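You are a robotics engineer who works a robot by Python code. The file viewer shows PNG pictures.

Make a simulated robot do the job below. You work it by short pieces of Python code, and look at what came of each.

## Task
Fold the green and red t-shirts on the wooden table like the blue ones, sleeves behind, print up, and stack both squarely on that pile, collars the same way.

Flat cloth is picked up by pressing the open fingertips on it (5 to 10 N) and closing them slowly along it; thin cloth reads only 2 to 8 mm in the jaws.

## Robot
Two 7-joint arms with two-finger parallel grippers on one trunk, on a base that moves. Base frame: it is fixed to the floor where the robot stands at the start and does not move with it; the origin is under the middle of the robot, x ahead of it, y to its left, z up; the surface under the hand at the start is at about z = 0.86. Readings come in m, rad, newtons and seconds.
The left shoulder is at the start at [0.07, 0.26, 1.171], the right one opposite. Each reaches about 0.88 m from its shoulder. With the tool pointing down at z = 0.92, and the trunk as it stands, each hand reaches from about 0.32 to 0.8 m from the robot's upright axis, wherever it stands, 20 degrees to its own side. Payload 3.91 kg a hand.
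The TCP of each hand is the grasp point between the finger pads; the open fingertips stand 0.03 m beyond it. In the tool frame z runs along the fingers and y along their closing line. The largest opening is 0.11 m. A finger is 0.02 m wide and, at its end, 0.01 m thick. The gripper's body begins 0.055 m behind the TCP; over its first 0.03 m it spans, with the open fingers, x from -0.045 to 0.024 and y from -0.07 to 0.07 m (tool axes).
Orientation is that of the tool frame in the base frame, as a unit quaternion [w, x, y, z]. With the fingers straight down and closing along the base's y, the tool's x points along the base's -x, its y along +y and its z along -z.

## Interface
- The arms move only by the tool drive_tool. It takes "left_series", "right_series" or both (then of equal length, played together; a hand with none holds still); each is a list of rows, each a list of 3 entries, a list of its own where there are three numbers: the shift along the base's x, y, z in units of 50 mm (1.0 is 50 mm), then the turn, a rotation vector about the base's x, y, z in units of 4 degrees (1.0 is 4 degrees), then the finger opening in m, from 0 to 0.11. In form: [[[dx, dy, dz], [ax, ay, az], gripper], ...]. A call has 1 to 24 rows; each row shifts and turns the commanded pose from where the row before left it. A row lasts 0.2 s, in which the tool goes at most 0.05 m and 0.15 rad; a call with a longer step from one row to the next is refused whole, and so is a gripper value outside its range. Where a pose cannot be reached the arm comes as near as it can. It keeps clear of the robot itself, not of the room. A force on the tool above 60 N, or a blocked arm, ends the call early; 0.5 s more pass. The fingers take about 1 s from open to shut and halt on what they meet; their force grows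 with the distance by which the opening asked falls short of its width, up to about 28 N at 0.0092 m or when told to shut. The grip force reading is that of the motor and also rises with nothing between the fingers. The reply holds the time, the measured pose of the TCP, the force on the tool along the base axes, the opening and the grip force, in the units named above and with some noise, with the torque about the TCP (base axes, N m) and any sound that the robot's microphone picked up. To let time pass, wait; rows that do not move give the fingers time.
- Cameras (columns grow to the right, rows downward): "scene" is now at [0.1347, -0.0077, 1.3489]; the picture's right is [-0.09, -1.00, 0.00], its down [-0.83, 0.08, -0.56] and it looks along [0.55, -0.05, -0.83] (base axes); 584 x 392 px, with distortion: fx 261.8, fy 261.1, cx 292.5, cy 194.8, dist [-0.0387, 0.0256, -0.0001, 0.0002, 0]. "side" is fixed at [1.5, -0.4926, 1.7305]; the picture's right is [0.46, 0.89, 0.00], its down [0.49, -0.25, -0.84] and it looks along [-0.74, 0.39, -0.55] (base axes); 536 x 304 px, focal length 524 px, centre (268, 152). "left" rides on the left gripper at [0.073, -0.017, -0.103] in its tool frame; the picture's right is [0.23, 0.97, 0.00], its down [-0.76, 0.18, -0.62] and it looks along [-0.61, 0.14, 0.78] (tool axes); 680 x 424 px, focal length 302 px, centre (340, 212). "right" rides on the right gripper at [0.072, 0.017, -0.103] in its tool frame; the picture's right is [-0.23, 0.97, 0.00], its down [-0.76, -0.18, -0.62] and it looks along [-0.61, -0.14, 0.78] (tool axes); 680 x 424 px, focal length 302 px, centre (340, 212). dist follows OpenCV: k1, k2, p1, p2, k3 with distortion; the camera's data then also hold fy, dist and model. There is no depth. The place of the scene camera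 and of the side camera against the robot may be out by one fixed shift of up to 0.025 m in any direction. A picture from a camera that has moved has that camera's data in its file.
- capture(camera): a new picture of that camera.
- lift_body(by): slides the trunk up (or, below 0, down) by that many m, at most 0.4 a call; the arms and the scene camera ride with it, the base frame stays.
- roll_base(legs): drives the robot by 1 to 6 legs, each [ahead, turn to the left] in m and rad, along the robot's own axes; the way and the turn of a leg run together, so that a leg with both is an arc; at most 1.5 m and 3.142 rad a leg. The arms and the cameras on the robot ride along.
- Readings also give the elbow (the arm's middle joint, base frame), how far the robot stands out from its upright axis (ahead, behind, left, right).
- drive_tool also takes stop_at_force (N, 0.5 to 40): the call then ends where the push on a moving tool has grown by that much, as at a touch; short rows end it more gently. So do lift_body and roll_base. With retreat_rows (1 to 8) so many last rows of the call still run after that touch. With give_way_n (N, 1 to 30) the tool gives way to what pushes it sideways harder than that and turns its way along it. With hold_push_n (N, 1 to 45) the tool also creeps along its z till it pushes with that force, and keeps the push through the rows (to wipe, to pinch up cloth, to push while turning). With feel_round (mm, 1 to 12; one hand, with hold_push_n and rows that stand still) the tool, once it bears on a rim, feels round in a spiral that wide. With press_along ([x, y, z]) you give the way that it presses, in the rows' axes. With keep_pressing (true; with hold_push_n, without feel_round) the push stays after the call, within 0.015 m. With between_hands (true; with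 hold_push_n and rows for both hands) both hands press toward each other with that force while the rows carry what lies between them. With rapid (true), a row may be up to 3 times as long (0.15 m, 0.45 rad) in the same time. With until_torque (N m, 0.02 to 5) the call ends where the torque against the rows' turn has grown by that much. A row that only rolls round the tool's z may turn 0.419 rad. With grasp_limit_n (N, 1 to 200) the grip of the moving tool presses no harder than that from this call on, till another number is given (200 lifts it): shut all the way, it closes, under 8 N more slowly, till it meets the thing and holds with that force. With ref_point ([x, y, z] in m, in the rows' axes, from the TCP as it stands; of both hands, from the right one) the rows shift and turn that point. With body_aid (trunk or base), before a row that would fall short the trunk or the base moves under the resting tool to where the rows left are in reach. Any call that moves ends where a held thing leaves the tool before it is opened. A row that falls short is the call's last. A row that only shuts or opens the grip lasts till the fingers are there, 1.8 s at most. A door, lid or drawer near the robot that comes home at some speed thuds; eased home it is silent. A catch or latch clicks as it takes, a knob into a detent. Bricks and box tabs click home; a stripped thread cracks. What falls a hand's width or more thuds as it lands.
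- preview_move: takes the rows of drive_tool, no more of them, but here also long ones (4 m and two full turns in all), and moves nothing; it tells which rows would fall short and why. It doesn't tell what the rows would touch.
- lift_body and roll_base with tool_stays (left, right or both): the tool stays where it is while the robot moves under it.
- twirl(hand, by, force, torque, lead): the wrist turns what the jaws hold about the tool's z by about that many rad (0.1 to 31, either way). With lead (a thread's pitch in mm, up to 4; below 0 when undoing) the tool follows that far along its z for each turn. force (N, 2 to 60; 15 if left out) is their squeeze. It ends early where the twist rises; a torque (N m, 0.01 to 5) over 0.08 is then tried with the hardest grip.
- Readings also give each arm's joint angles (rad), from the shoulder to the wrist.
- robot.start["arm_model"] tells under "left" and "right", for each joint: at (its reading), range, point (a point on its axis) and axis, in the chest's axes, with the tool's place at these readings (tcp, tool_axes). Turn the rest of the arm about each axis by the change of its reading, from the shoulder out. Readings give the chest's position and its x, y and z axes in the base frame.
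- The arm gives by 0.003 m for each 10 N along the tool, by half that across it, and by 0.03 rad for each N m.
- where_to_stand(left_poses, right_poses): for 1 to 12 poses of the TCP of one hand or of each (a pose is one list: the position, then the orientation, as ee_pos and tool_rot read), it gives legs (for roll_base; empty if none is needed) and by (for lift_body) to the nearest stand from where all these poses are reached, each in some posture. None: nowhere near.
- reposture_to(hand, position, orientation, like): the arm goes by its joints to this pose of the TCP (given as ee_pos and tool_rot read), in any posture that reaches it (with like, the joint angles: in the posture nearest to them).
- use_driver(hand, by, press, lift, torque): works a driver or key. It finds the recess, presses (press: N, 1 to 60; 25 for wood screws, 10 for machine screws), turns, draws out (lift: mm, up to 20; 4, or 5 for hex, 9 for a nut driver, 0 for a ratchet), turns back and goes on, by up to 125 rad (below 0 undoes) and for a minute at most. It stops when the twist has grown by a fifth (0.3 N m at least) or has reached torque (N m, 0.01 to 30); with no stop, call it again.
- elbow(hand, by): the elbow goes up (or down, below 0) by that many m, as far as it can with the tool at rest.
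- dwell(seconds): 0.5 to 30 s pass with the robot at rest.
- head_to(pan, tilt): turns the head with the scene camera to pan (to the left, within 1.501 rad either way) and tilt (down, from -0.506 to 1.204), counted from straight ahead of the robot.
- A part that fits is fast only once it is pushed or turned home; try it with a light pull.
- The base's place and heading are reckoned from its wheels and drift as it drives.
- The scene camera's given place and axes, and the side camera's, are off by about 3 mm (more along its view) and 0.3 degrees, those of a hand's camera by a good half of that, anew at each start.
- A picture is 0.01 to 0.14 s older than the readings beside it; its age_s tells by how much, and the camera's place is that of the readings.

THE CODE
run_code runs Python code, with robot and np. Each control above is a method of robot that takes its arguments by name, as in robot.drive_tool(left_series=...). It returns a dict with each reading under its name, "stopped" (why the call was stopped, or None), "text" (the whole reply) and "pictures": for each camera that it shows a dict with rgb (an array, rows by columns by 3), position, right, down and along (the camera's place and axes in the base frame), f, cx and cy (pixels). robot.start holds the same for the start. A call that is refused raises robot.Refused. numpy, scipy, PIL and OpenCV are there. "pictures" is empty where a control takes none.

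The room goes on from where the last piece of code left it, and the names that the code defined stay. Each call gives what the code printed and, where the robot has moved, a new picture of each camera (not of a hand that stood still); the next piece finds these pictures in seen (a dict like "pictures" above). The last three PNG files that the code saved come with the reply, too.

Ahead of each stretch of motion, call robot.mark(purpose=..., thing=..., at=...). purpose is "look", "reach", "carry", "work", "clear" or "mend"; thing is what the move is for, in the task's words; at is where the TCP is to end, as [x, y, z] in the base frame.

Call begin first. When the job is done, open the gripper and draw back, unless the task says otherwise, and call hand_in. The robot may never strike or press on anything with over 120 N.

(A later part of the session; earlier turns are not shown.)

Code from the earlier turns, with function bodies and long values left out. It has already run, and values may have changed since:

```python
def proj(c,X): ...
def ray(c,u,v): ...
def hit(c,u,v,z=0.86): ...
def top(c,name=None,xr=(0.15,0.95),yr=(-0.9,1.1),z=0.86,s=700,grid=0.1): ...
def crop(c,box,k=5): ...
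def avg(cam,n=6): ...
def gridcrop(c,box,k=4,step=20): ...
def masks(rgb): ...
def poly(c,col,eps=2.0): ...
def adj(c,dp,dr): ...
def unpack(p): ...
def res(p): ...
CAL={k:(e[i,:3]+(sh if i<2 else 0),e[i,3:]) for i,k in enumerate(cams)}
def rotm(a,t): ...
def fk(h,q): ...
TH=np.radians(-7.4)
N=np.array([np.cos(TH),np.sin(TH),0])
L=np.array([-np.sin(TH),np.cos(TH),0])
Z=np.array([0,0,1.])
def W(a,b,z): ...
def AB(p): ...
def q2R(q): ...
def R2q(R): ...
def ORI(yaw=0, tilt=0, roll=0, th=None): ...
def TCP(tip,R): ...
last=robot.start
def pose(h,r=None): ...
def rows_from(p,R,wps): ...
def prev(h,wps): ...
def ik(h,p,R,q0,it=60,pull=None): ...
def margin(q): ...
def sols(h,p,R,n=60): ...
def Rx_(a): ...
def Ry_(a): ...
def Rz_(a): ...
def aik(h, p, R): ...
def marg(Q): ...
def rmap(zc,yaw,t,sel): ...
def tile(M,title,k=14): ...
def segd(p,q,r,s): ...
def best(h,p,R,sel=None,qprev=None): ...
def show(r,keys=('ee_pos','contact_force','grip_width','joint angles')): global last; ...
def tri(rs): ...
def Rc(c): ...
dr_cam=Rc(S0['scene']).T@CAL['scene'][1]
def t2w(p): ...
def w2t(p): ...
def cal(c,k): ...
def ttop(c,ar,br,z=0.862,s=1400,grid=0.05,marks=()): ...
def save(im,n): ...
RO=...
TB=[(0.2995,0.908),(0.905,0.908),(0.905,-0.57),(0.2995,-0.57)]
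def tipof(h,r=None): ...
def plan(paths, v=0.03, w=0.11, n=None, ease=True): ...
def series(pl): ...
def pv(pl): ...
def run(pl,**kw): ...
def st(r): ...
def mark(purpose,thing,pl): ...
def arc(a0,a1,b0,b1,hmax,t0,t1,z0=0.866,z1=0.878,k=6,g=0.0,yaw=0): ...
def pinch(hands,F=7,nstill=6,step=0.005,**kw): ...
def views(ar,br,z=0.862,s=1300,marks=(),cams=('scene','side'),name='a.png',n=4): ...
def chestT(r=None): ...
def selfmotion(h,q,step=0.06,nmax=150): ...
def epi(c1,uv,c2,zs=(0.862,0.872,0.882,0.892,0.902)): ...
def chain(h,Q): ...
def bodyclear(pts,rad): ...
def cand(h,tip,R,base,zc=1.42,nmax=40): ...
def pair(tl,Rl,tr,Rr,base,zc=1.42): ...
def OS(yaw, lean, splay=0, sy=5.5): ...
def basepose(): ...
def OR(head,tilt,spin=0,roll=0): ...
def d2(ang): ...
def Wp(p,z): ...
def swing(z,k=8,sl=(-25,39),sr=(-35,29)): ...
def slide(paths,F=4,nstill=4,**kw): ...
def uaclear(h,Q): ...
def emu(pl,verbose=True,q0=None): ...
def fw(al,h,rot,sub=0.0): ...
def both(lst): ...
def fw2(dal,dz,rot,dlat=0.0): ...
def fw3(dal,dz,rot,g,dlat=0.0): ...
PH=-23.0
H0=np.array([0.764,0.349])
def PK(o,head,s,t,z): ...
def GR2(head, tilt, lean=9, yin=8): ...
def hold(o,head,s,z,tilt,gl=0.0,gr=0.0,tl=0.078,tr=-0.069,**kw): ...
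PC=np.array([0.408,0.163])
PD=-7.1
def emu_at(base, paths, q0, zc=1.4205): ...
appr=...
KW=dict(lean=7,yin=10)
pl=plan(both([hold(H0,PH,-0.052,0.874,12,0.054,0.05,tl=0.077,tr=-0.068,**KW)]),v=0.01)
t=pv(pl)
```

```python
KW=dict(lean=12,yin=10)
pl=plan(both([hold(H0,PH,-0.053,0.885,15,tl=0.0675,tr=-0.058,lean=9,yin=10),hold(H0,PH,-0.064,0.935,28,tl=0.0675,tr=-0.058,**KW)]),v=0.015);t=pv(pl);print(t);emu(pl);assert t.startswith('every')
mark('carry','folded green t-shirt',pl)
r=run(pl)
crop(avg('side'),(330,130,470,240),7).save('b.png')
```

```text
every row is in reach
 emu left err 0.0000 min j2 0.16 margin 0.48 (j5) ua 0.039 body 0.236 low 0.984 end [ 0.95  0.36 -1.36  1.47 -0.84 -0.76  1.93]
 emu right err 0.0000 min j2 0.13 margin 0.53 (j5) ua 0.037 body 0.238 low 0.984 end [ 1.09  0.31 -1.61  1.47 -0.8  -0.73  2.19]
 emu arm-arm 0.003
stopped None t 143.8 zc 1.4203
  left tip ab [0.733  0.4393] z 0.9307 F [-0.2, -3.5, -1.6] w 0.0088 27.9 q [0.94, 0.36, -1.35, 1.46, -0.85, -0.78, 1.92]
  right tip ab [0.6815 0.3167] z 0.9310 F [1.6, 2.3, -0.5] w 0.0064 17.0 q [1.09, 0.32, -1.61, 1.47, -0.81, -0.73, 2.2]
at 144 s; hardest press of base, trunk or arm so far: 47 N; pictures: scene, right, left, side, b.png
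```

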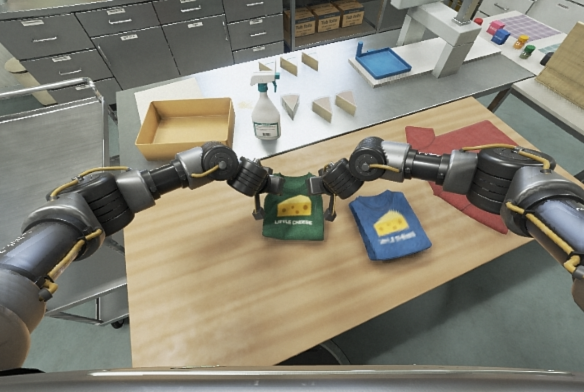

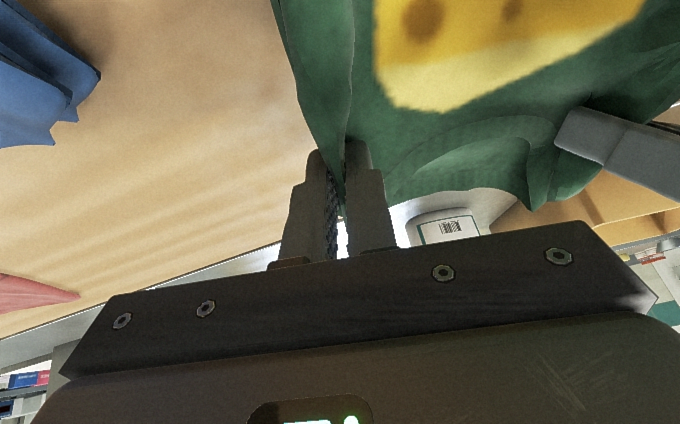

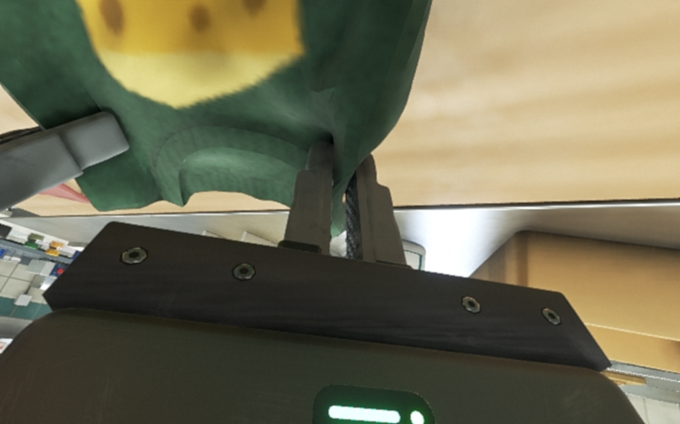

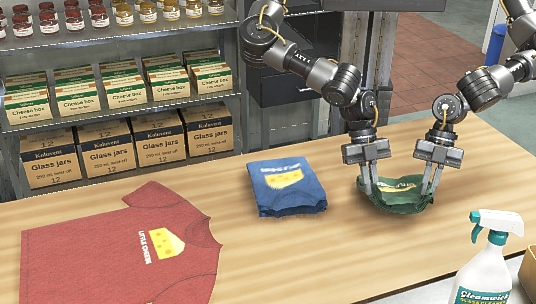

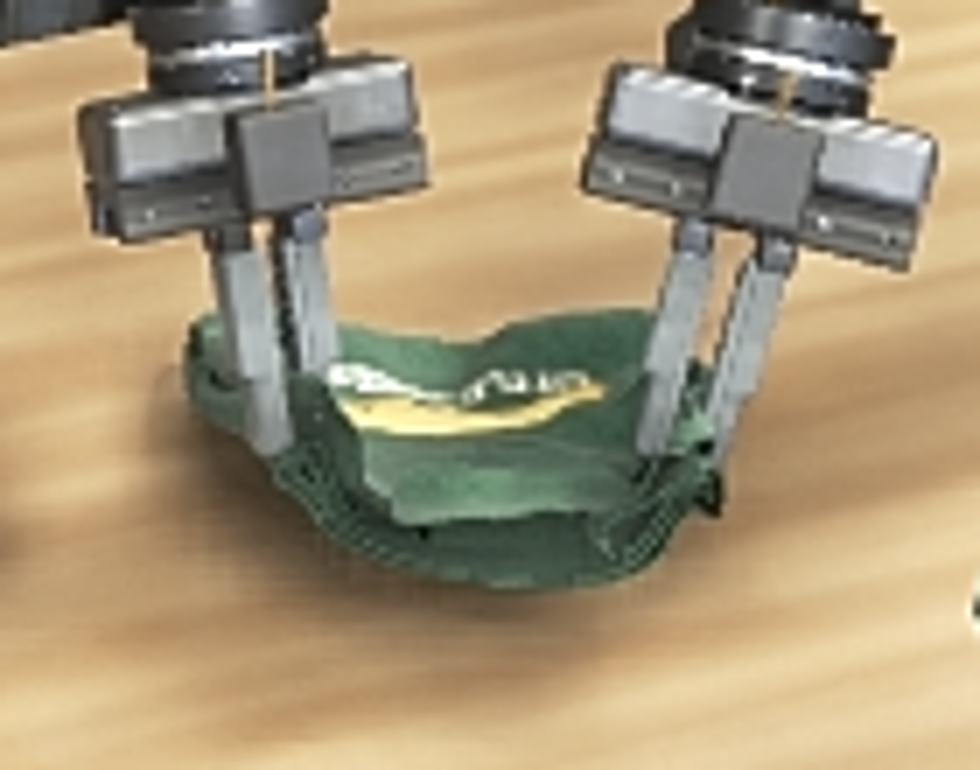

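```python
TLR=dict(tl=0.0695,tr=-0.0615)
for tl_,ln in [(50,17),(45,20)]:
    pl=plan(both([hold(H0,PH,-0.085,1.0,tl_-9,lean=ln-2,yin=12,**TLR),hold(H0,PH,-0.09,1.075,tl_,lean=ln,yin=14,**TLR)]),v=0.025);t=pv(pl);print(t);emu(pl)
    if t.startswith('every'): break
assert t.startswith('every')
mark('carry','folded green t-shirt',pl)
r=run(pl)
crop(avg('side'),(310,90,480,240),6).save('b.png')
```

```text
every row is in reach
 emu left err 0.0000 min j2 0.39 margin 0.49 (j4) ua 0.059 body 0.223 low 1.035 end [ 1.    0.56 -1.41  2.02 -0.56 -1.09  1.75]
 emu right err 0.0000 min j2 0.35 margin 0.49 (j4) ua 0.055 body 0.215 low 1.035 end [ 1.2   0.48 -1.66  2.02 -0.66 -1.16  2.12]
 emu arm-arm 0.022
stopped None t 145.9 zc 1.4211
  left tip ab [0.7094 0.4484] z 1.0759 F [1.0, -3.9, -2.6] w 0.0086 28.6 q [1.01, 0.56, -1.43, 2.03, -0.55, -1.09, 1.75]
  right tip ab [0.658  0.3269] z 1.0751 F [2.0, 2.3, -0.5] w 0.0064 17.0 q [1.2, 0.48, -1.66, 2.02, -0.66, -1.16, 2.11]
at 147 s; hardest press of base, trunk or arm so far: 47 N; pictures: scene, right, left, side, b.png
```

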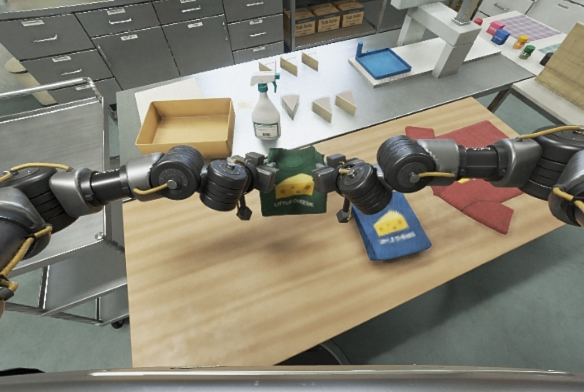

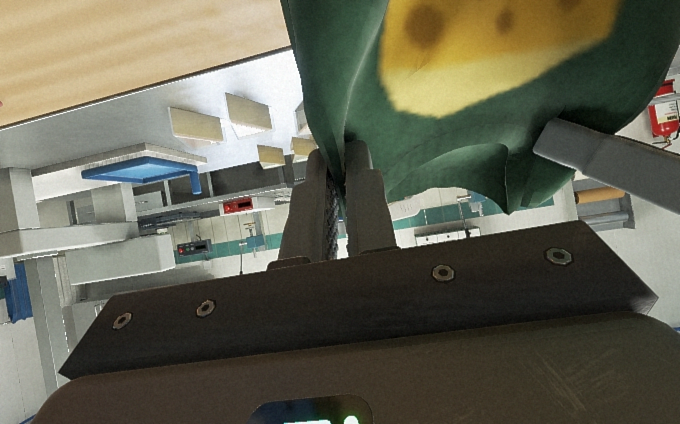

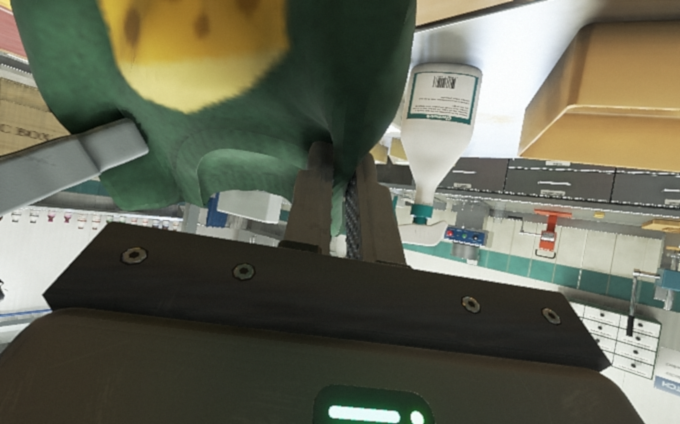

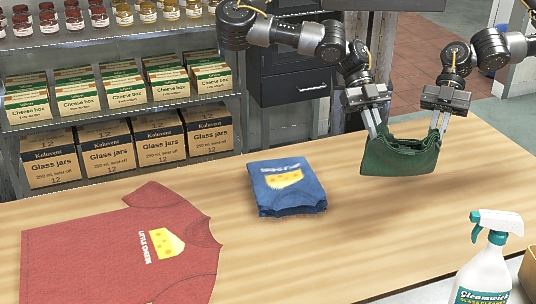

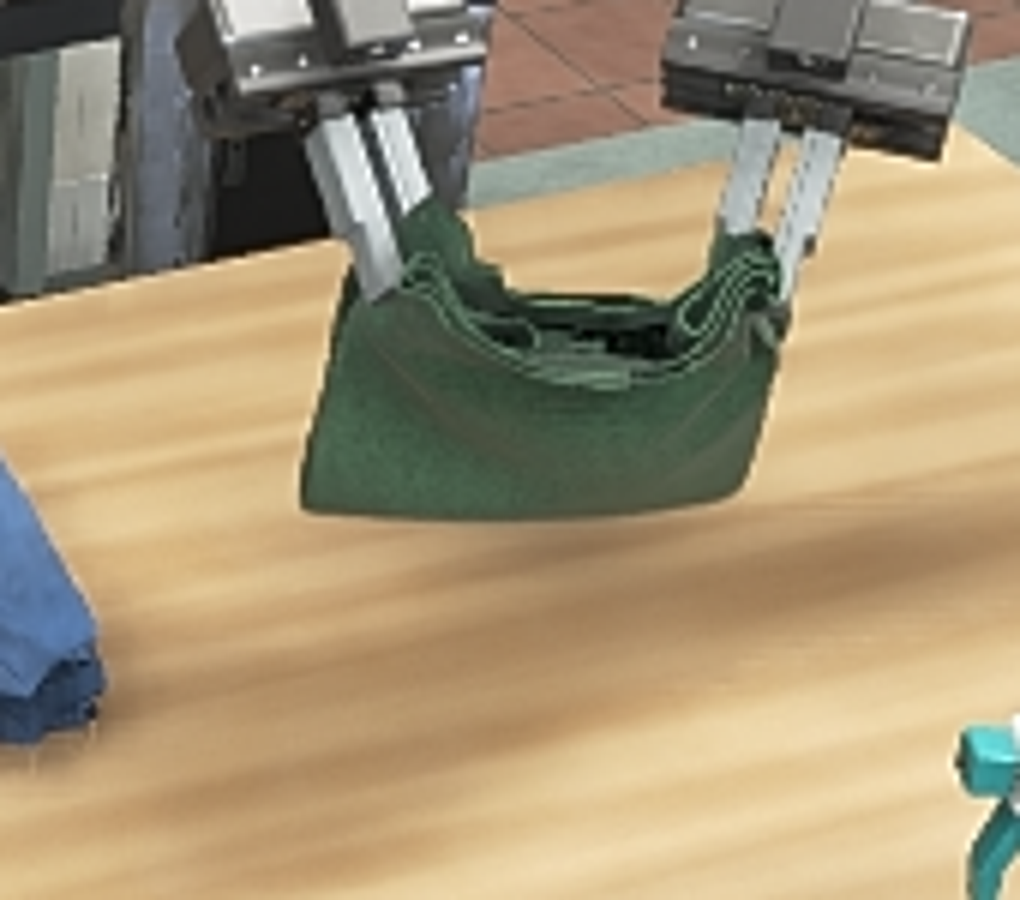

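```python
sc=cal(avg('scene'),'scene');sd=cal(avg('side'),'side')
save(gridcrop(sc,(240,130,350,230),7,10),'a.png')
bp=basepose();print(bp)
def inrob(X,bp=None):
    bp=basepose() if bp is None else bp;v=AB(X)-bp[:2];return np.array([v@d2(bp[2]),v@d2(bp[2]+90),X[2]])
for nm,a,b in [('R',(326.5,212),(360,174.5)),('L',(261.5,215),(433.5,171.5))]:
    X,e=tri([ray(sc,*a),ray(sd,*b)]);print(nm,AB(X).round(3),inrob(X).round(3),round(e,4))
print(inrob(tipof('left')[0]),inrob(tipof('right')[0]))
```

```text
[  0.15201791   0.58424532 -21.4197771 ]
R [0.601 0.32 ] [ 0.514 -0.082  0.933] 0.0043
L [0.66  0.501] [0.503 0.109 0.937] 0.0059
[0.56850966 0.07711854 1.075901  ] [ 0.56503205 -0.05474318  1.07512972]
at 147 s; hardest press of base, trunk or arm so far: 47 N; pictures: a.png
```

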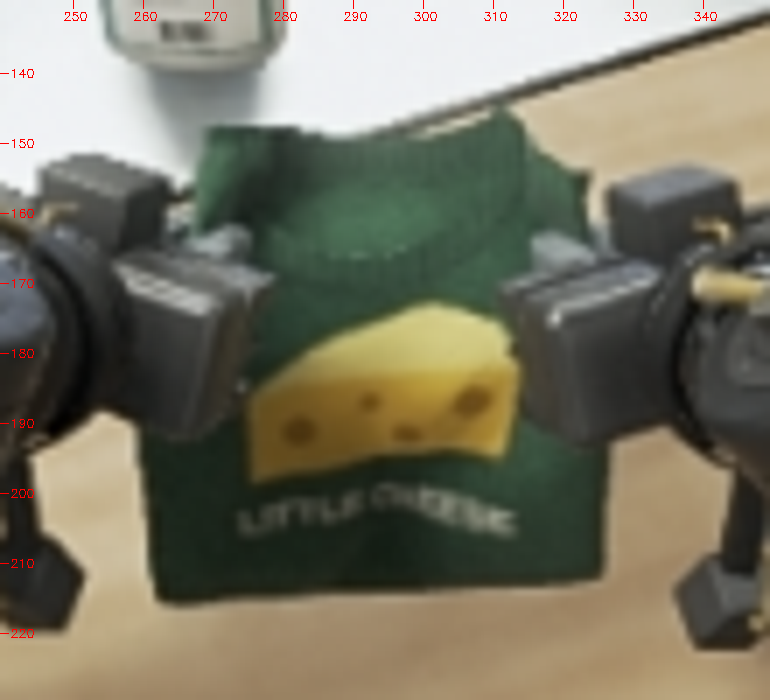

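```python
robot.mark(purpose='carry',thing='folded green t-shirt to the blue pile',at=W(0.53,0.21,1.095).tolist())
r=st(robot.roll_base(legs=[[0,np.radians(85.7)],[-0.42,0],[0,np.radians(-71.3)]]));print(basepose())
BO=[(0.4258,0.2469),(0.6098,0.2249),(0.6289,0.1862),(0.6147,0.0864),(0.583,0.0482),(0.3991,0.0776)]
views((0.28,0.92),(-0.3,0.45),z=0.895,s=950,marks=[BO])
sc=cal(avg('scene'),'scene');save(ttop(sc,(0.25,0.95),(-0.6,0.7),s=1100,marks=[RO,TB]),'b.png')
```

```text
stopped None t 156.6 zc 1.4211
  left tip ab [0.5427 0.2061] z 1.0744 F [2.0, -3.1, -2.5] w 0.0073 25.8 q [1.0, 0.56, -1.42, 2.02, -0.55, -1.09, 1.74]
  right tip ab [0.5211 0.0766] z 1.0745 F [1.0, 2.0, -0.5] w 0.0055 28.3 q [1.19, 0.48, -1.66, 2.02, -0.65, -1.16, 2.11]
[-0.03250773  0.21147448 -7.66879001]
at 157 s; hardest press of base, trunk or arm so far: 47 N; pictures: scene, right, left, side, a.png, b.png
```

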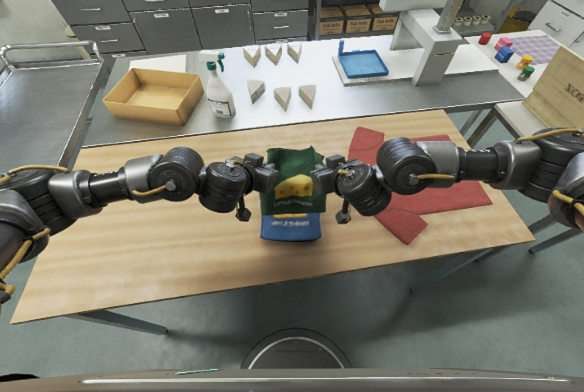

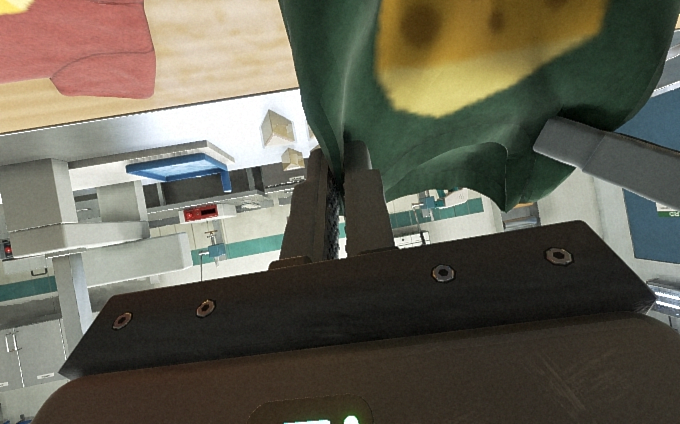

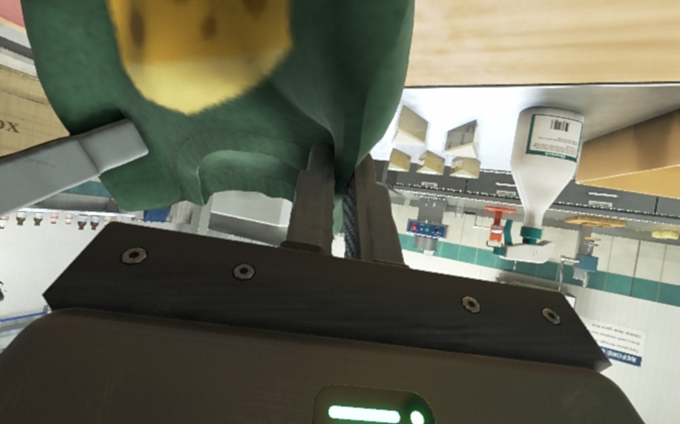

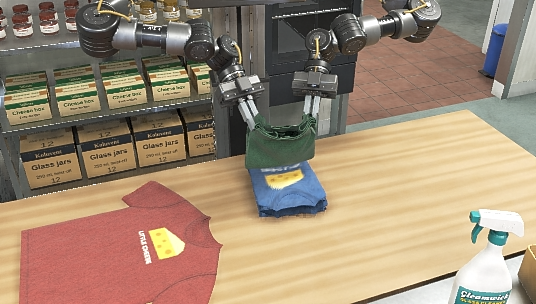

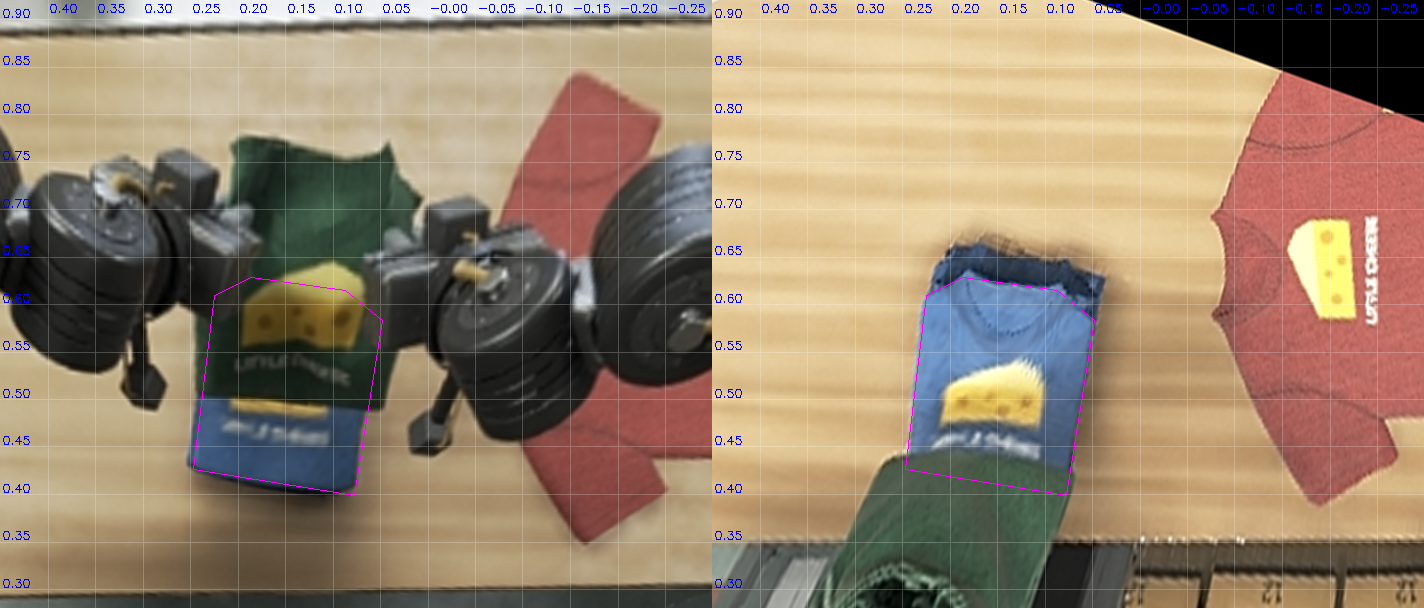

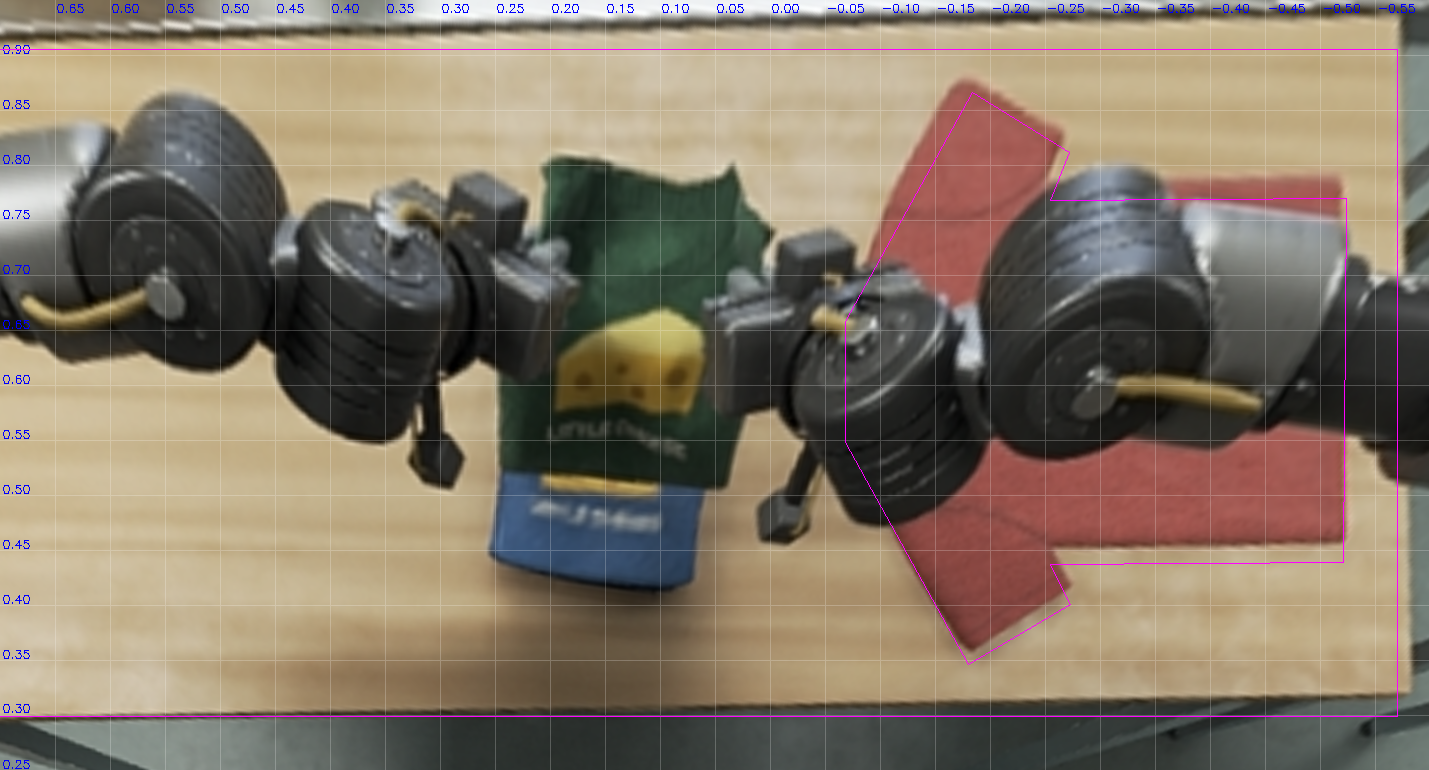

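```python
TH0=np.radians(-7.4);N0=N.copy();L0=L.copy()
def setdrift(th_deg,at,d):
    # told table coords of the true table point `at` are at+d, frame turned by th_deg
    global TH,N,L,O0,DRF
    TH=TH0+np.radians(th_deg);N=np.array([np.cos(TH),np.sin(TH),0]);L=np.array([-np.sin(TH),np.cos(TH),0])
    O0=(at[0]+d[0])*N0+(at[1]+d[1])*L0-at[0]*N-at[1]*L;DRF=np.radians(th_deg)
def W(a,b,z): return O0+a*N+b*L+z*Z
def V(a,b,z): return a*N+b*L+z*Z
def AB(p): p=np.asarray(p,float)[...,:2]-O0[:2]; return np.array([p@N[:2],p@L[:2]]).T
def cal(c,k):
    if k=='side':
        c=adj(c,*CAL['side']);p=c['position'];c=adj(c,0,[0,0,DRF]);c['position']=O0+rotm(Z,DRF)@p;return c
    if k=='scene': c=adj(c,rotm(Z,last['robot x, y, heading'][2])@CAL['scene'][0],Rc(c)@dr_cam)
    return c
_ttop=ttop
def ttop(c,*a,**k):
    c=dict(c);c['position']=np.array(c['position'])-O0;return _ttop(c,*a,**k)
setdrift(1.0,(0.41,0.16),(0.006,0.001))
print(basepose(),AB(tipof('left')[0]),AB(tipof('right')[0]))
TLR=dict(tl=0.0655,tr=-0.0655)
pl=plan(both([hold(PC,PD,0.088,1.05,37,lean=16,yin=13,**TLR)]),v=0.015);t=pv(pl);print(t);emu(pl);assert t.startswith('every')
mark('carry','folded green t-shirt onto the blue pile',pl)
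r=run(pl)
sc=cal(avg('scene'),'scene');sd=cal(avg('side'),'side')
save(np.hstack([gridcrop(sc,(240,150,350,260),6,10),gridcrop(sd,(230,115,340,225),6,10)]),'a.png')
```

```text
[-0.03755852  0.21829434 -8.66879001] [0.53751668 0.20289111] [0.51363446 0.07378141]
every row is in reach
 emu left err 0.0000 min j2 0.47 margin 0.24 (j5) ua 0.066 body 0.216 low 1.127 end [ 1.02  0.47 -1.31  2.02 -1.23 -1.    2.41]
 emu right err 0.0001 min j2 0.41 margin 0.39 (j5) ua 0.061 body 0.216 low 1.127 end [ 1.17  0.41 -1.52  1.97 -1.08 -0.95  2.44]
 emu arm-arm 0.036
stopped None t 158.1 zc 1.4211
  left tip ab [0.5033 0.2173] z 1.0501 F [1.7, -2.6, -1.8] w 0.0073 26.0 q [1.03, 0.47, -1.31, 2.02, -1.23, -1.01, 2.42]
  right tip ab [0.4874 0.0882] z 1.0503 F [0.8, 2.0, -0.2] w 0.0055 28.0 q [1.18, 0.42, -1.53, 1.98, -1.06, -0.94, 2.42]
at 159 s; hardest press of base, trunk or arm so far: 47 N; pictures: scene, right, left, side, a.png
```

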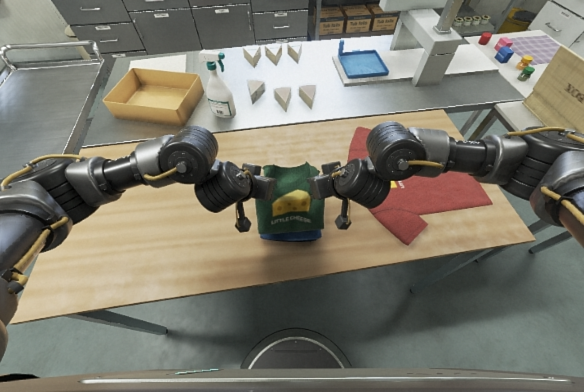

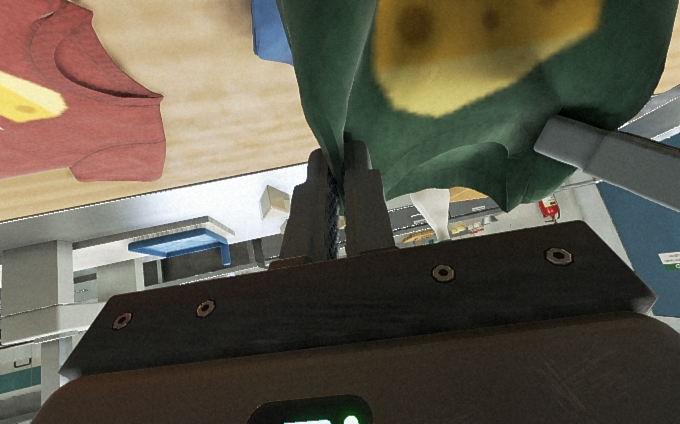

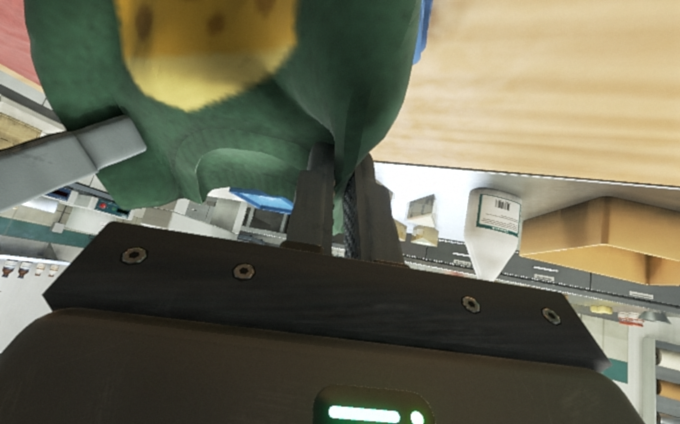

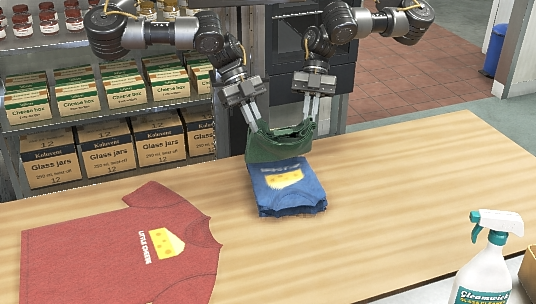

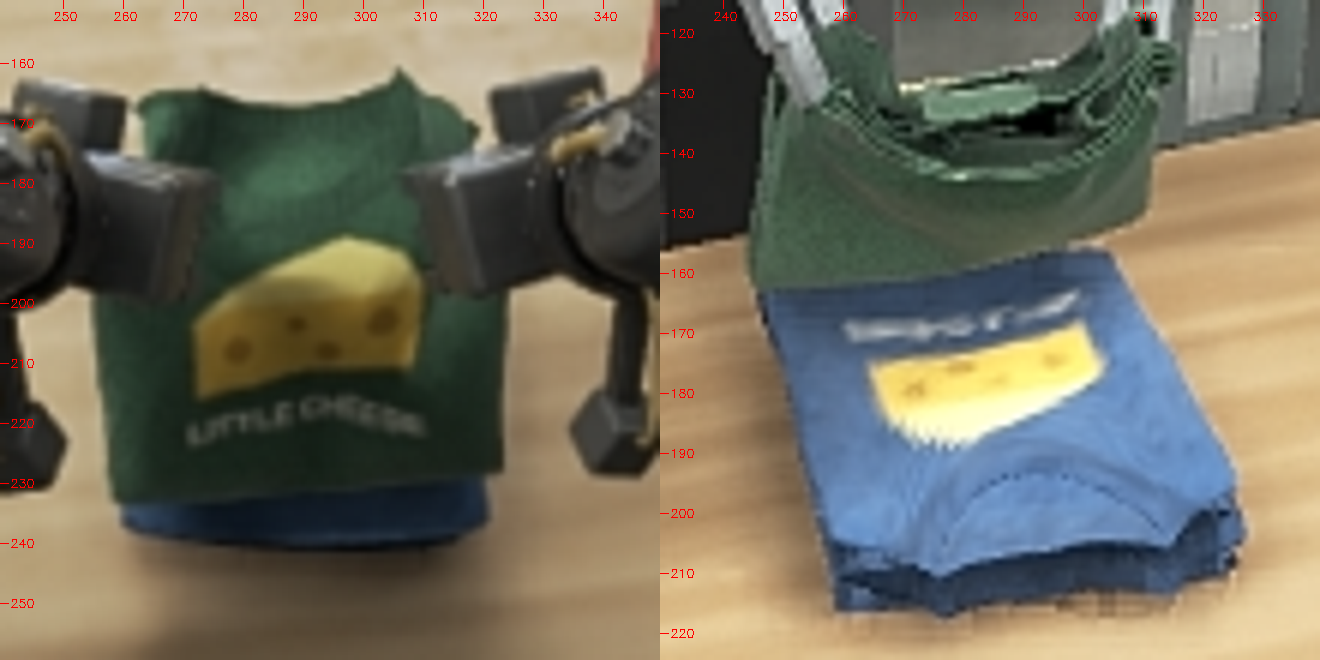

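```python
def inpile(X): v=AB(X)-PC;return np.array([v@d2(PD),v@d2(PD+90),X[2]])
for nm,a,b in [('R',(323,228),(245,161)),('L',(258.5,233),(310.5,150))]:
    X,e=tri([ray(sc,*a),ray(sd,*b)]);print(nm,inpile(X).round(3),round(e,4))
for nm,a in [('blueR',(320.5,236.5)),('blueL',(260,236.5))]: print(nm,inpile(hit(sc,*a,0.893)).round(3))
```

```text
R [ 0.021 -0.092  0.916] 0.0005
L [0.011 0.096 0.918] 0.0035
blueR [ 0.005 -0.086  0.893]
blueL [0.01  0.091 0.893]
at 159 s; hardest press of base, trunk or arm so far: 47 N; pictures: none, as the robot has not moved
```

```python
pl=plan(both([hold(PC,PD,0.078,1.035,36,lean=16,yin=13,**TLR),hold(PC,PD,0.108,1.012,31,lean=15,yin=12,**TLR),hold(PC,PD,0.136,0.98,24,lean=13,yin=11,**TLR),hold(PC,PD,0.153,0.942,17,lean=11,yin=10,**TLR),hold(PC,PD,0.159,0.912,12,lean=10,yin=10,**TLR)]),v=0.016);t=pv(pl);print(t);emu(pl);assert t.startswith('every')
mark('carry','folded green t-shirt onto the blue pile',pl)
r=run(pl)
views((0.36,0.68),(0.0,0.3),z=0.91,s=2200,marks=[BO])
sc=cal(avg('scene'),'scene');sd=cal(avg('side'),'side')
save(np.hstack([gridcrop(sc,(240,150,350,260),6,10),gridcrop(sd,(230,125,340,235),6,10)]),'b.png')
```

```text
every row is in reach
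 emu left err 0.0001 min j2 0.22 margin 0.25 (j5) ua 0.045 body 0.212 low 1.021 end [ 1.04  0.22 -1.33  1.1  -1.1  -0.51  2.02]
 emu right err 0.0001 min j2 0.14 margin 0.41 (j5) ua 0.038 body 0.218 low 1.021 end [ 1.13  0.14 -1.55  1.03 -1.02 -0.36  2.09]
 emu arm-arm 0.013
stopped None t 161.6 zc 1.4208
  left tip ab [0.5733 0.2082] z 0.9147 F [-0.5, -1.4, 3.6] w 0.0073 25.7 q [1.04, 0.22, -1.32, 1.1, -1.11, -0.52, 2.02]
  right tip ab [0.5565 0.0785] z 0.9135 F [0.4, 1.2, 2.4] w 0.0055 27.8 q [1.12, 0.14, -1.51, 1.03, -1.03, -0.39, 2.07]
at 165 s; hardest press of base, trunk or arm so far: 47 N; pictures: scene, right, left, side, a.png, b.png
```

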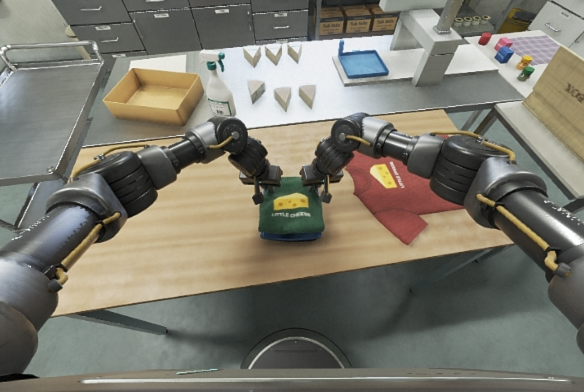

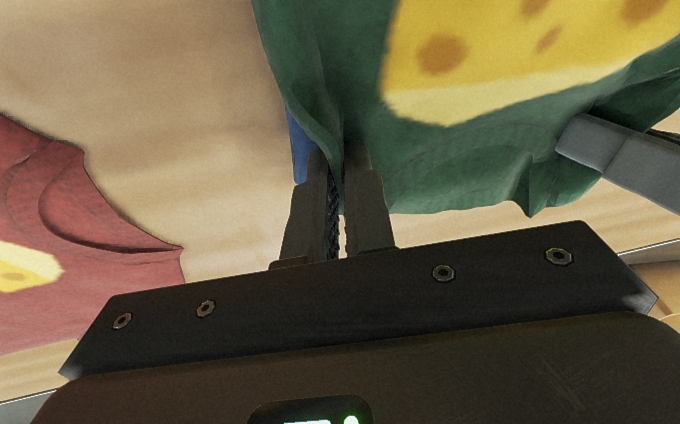

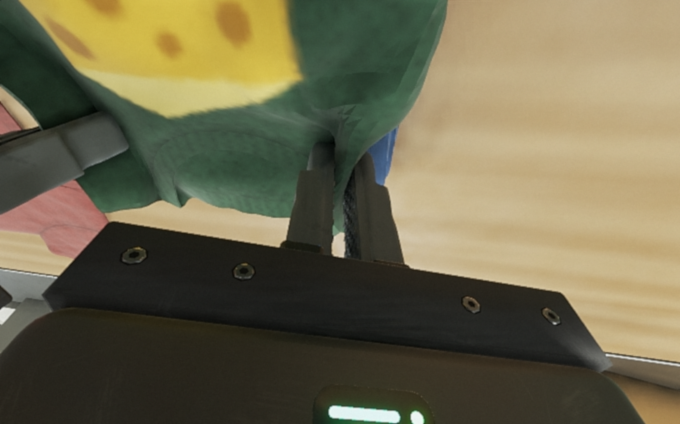

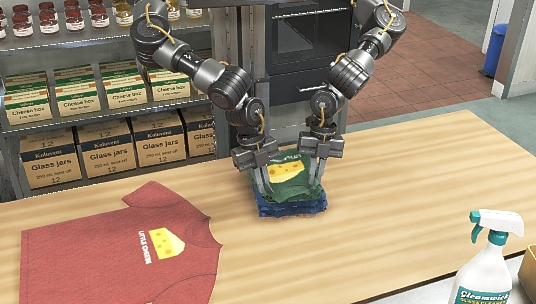

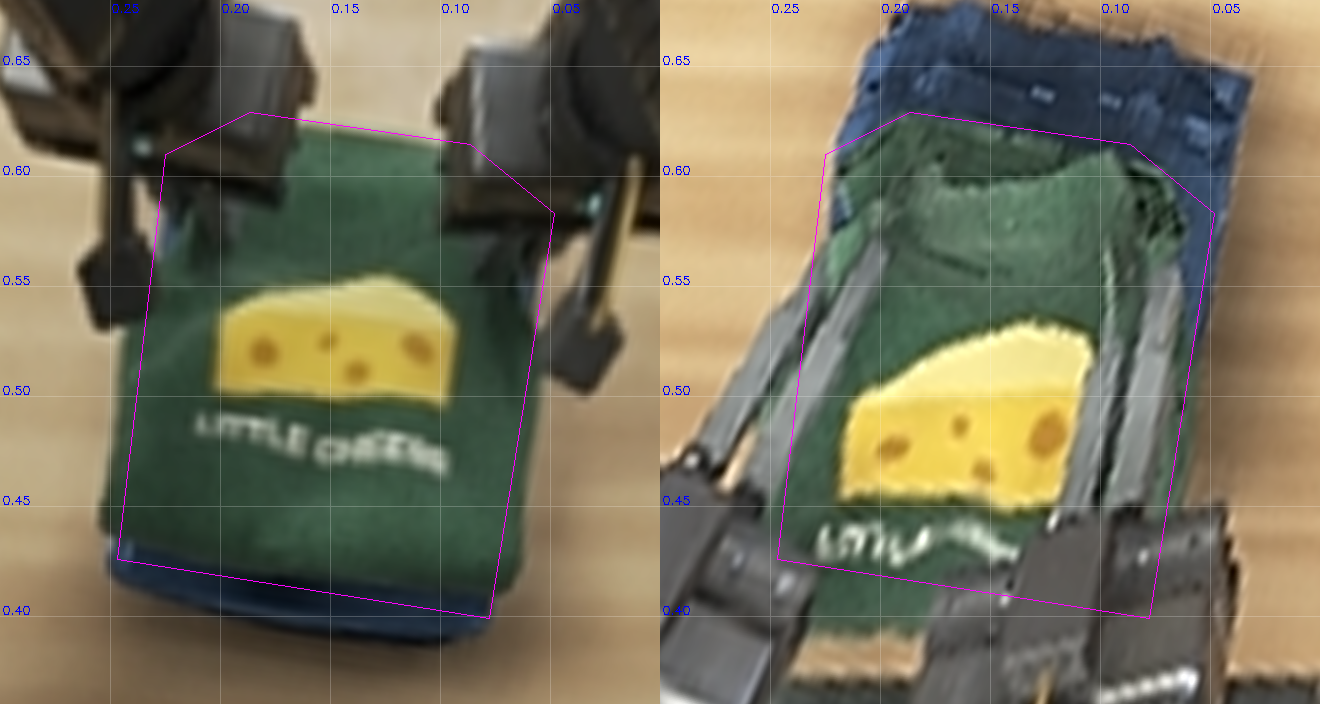

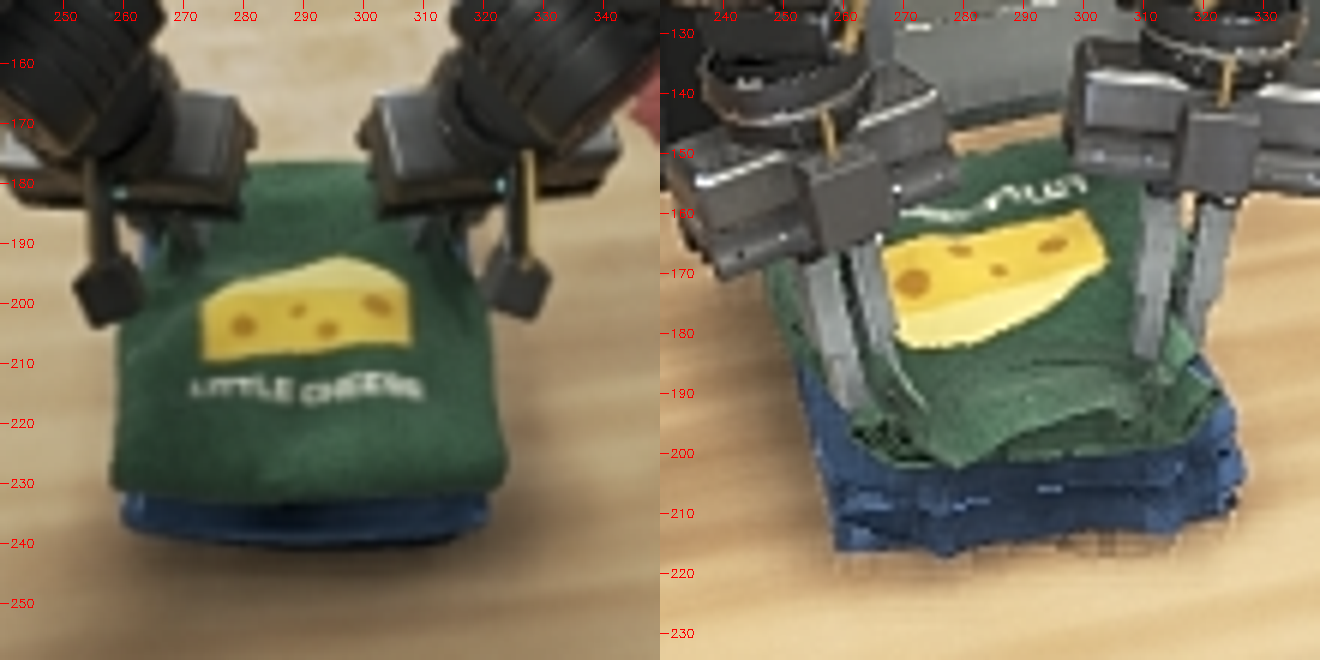

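```python
def rel(z,g,s=0.159,tilt=12): 
    d=max(0,(g-0.007)/2);return hold(PC,PD,s,z,tilt,g,g,tl=0.0655+d,tr=-0.0655-d,lean=10,yin=10)
pl=plan(both([rel(0.9165,0.018),rel(0.918,0.04),rel(0.935,0.05),rel(0.985,0.05,0.15,22)]),v=0.016);t=pv(pl);print(t);emu(pl);assert t.startswith('every')
mark('clear','folded green t-shirt',pl)
r=run(pl)
def pileviews():
    views((0.36,0.68),(0.0,0.3),z=0.92,s=2200,marks=[BO])
    sc=cal(avg('scene'),'scene');sd=cal(avg('side'),'side')
    save(gridcrop(sd,(230,125,340,230),8,10),'b.png')
pileviews()
```

```text
every row is in reach
 emu left err 0.0001 min j2 0.23 margin 0.27 (j5) ua 0.046 body 0.253 low 1.024 end [ 1.06  0.38 -1.28  1.52 -1.2  -0.7   2.22]
 emu right err 0.0001 min j2 0.15 margin 0.37 (j5) ua 0.039 body 0.246 low 1.024 end [ 1.17  0.31 -1.47  1.47 -1.1  -0.61  2.26]
 emu arm-arm 0.019
stopped None t 169.7 zc 1.4213
  left tip ab [0.568  0.2315] z 0.9823 F [1.1, -0.7, -0.9] w 0.0499 0.1 q [1.06, 0.38, -1.29, 1.51, -1.19, -0.7, 2.22]
  right tip ab [0.5469 0.0581] z 0.9834 F [0.1, 0.0, -0.1] w 0.0502 0.0 q [1.17, 0.31, -1.48, 1.47, -1.09, -0.61, 2.28]
at 170 s; hardest press of base, trunk or arm so far: 47 N; pictures: scene, right, left, side, a.png, b.png
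```

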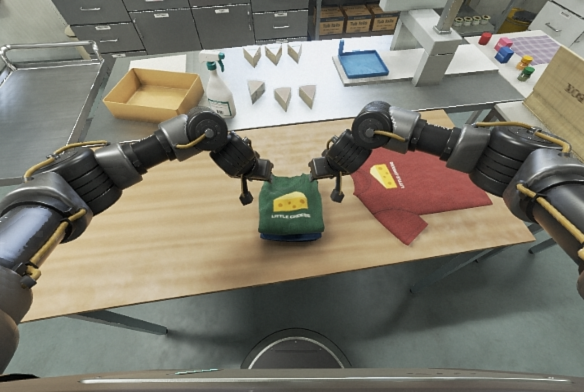

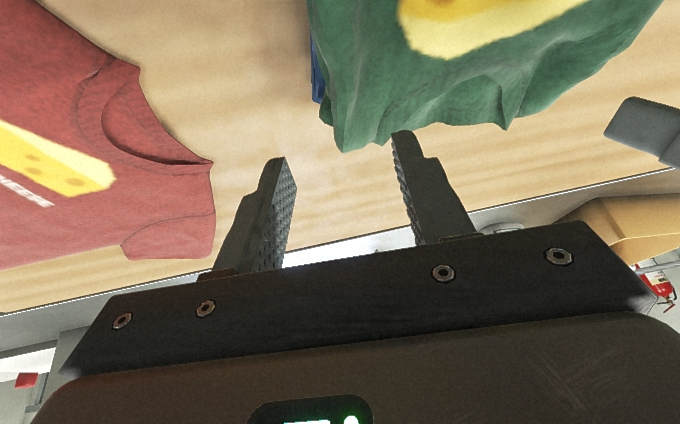

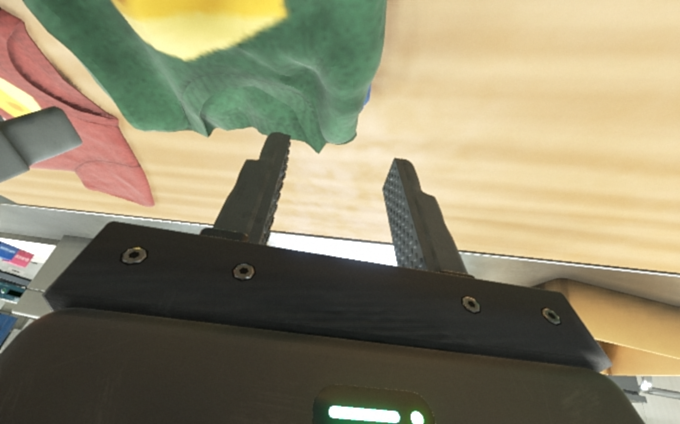

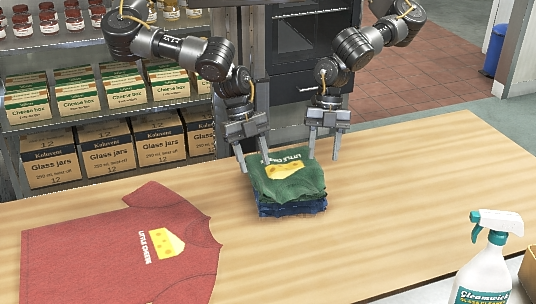

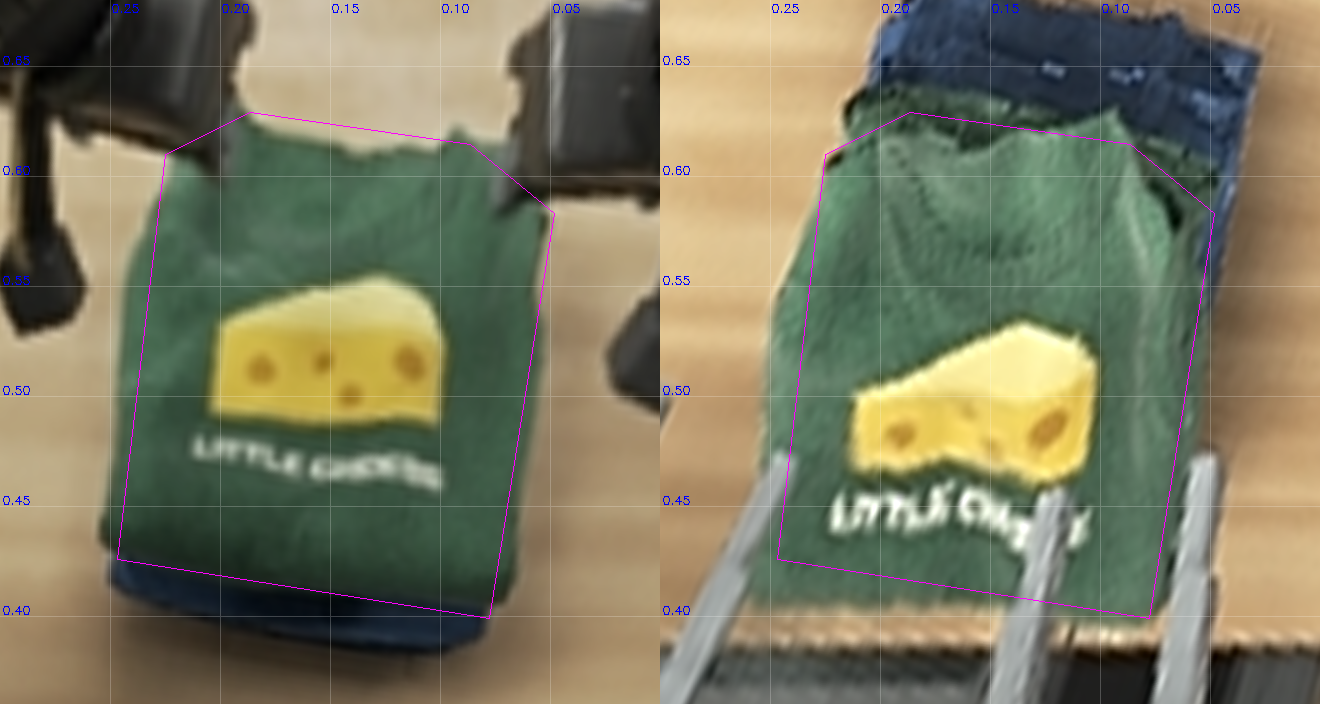

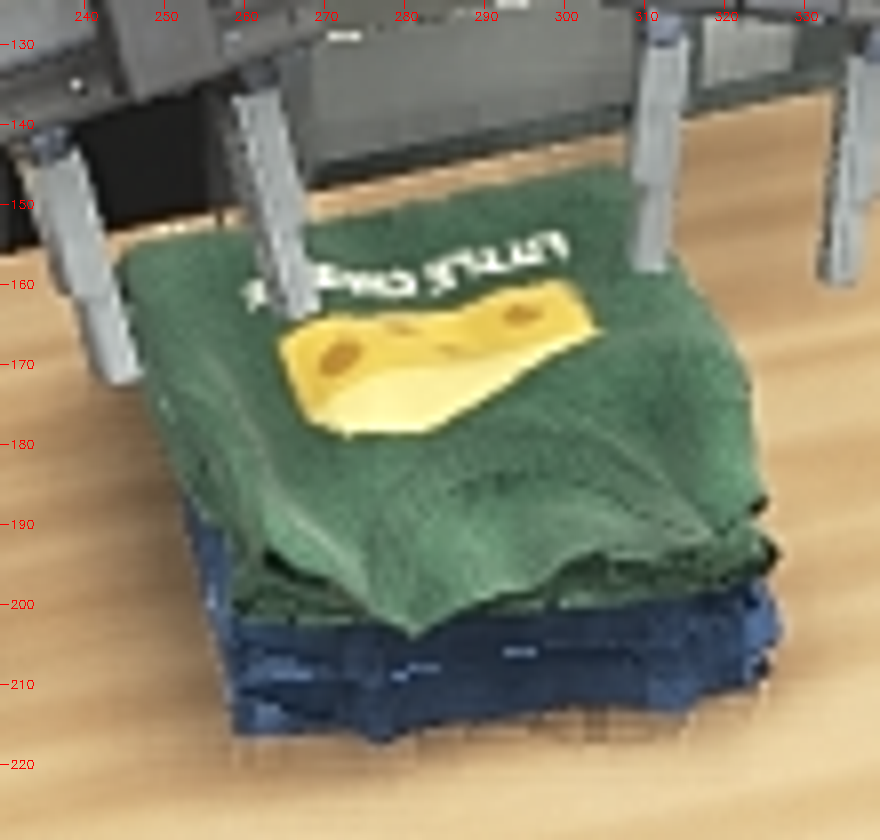

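```python
bp=basepose();tgt=np.array([0.072,-0.24]);v=tgt-bp[:2];an=np.degrees(np.arctan2(v[1],v[0]));print(bp,an,np.linalg.norm(v))
robot.mark(purpose='reach',thing='red t-shirt',at=W(0.66,-0.14,1.01).tolist())
r=st(robot.roll_base(legs=[[0,np.radians(an-bp[2])],[float(np.linalg.norm(v)),0],[0,np.radians(-an)]]));print(basepose())
sc=cal(avg('scene'),'scene');save(ttop(sc,(0.25,0.95),(-0.7,0.55),s=1100,marks=[RO,TB]),'a.png')
save(np.hstack([ttop(cal(avg('left',3),'left'),(0.55,0.92),(-0.35,0.0),s=1800,grid=0.025,marks=[RO,TB]),ttop(cal(avg('right',3),'right'),(0.55,0.92),(-0.6,-0.2),s=1800,grid=0.025,marks=[RO,TB])]),'b.png')
```

```text
[-0.03755852  0.21829434 -8.66879001] -76.55535856083917 0.4712077756002294
stopped None t 179.2 zc 1.4213
  left tip ab [ 0.6737 -0.1194] z 0.9824 F [1.3, -0.4, -0.9] w 0.0499 0.1 q [1.06, 0.38, -1.28, 1.51, -1.19, -0.7, 2.22]
  right tip ab [ 0.684  -0.2932] z 0.9823 F [0.3, -0.1, -0.1] w 0.0502 0.1 q [1.17, 0.31, -1.48, 1.46, -1.09, -0.6, 2.27]
[ 0.08378369 -0.24718066  2.16011232]
at 179 s; hardest press of base, trunk or arm so far: 47 N; pictures: scene, right, left, side, a.png, b.png
```

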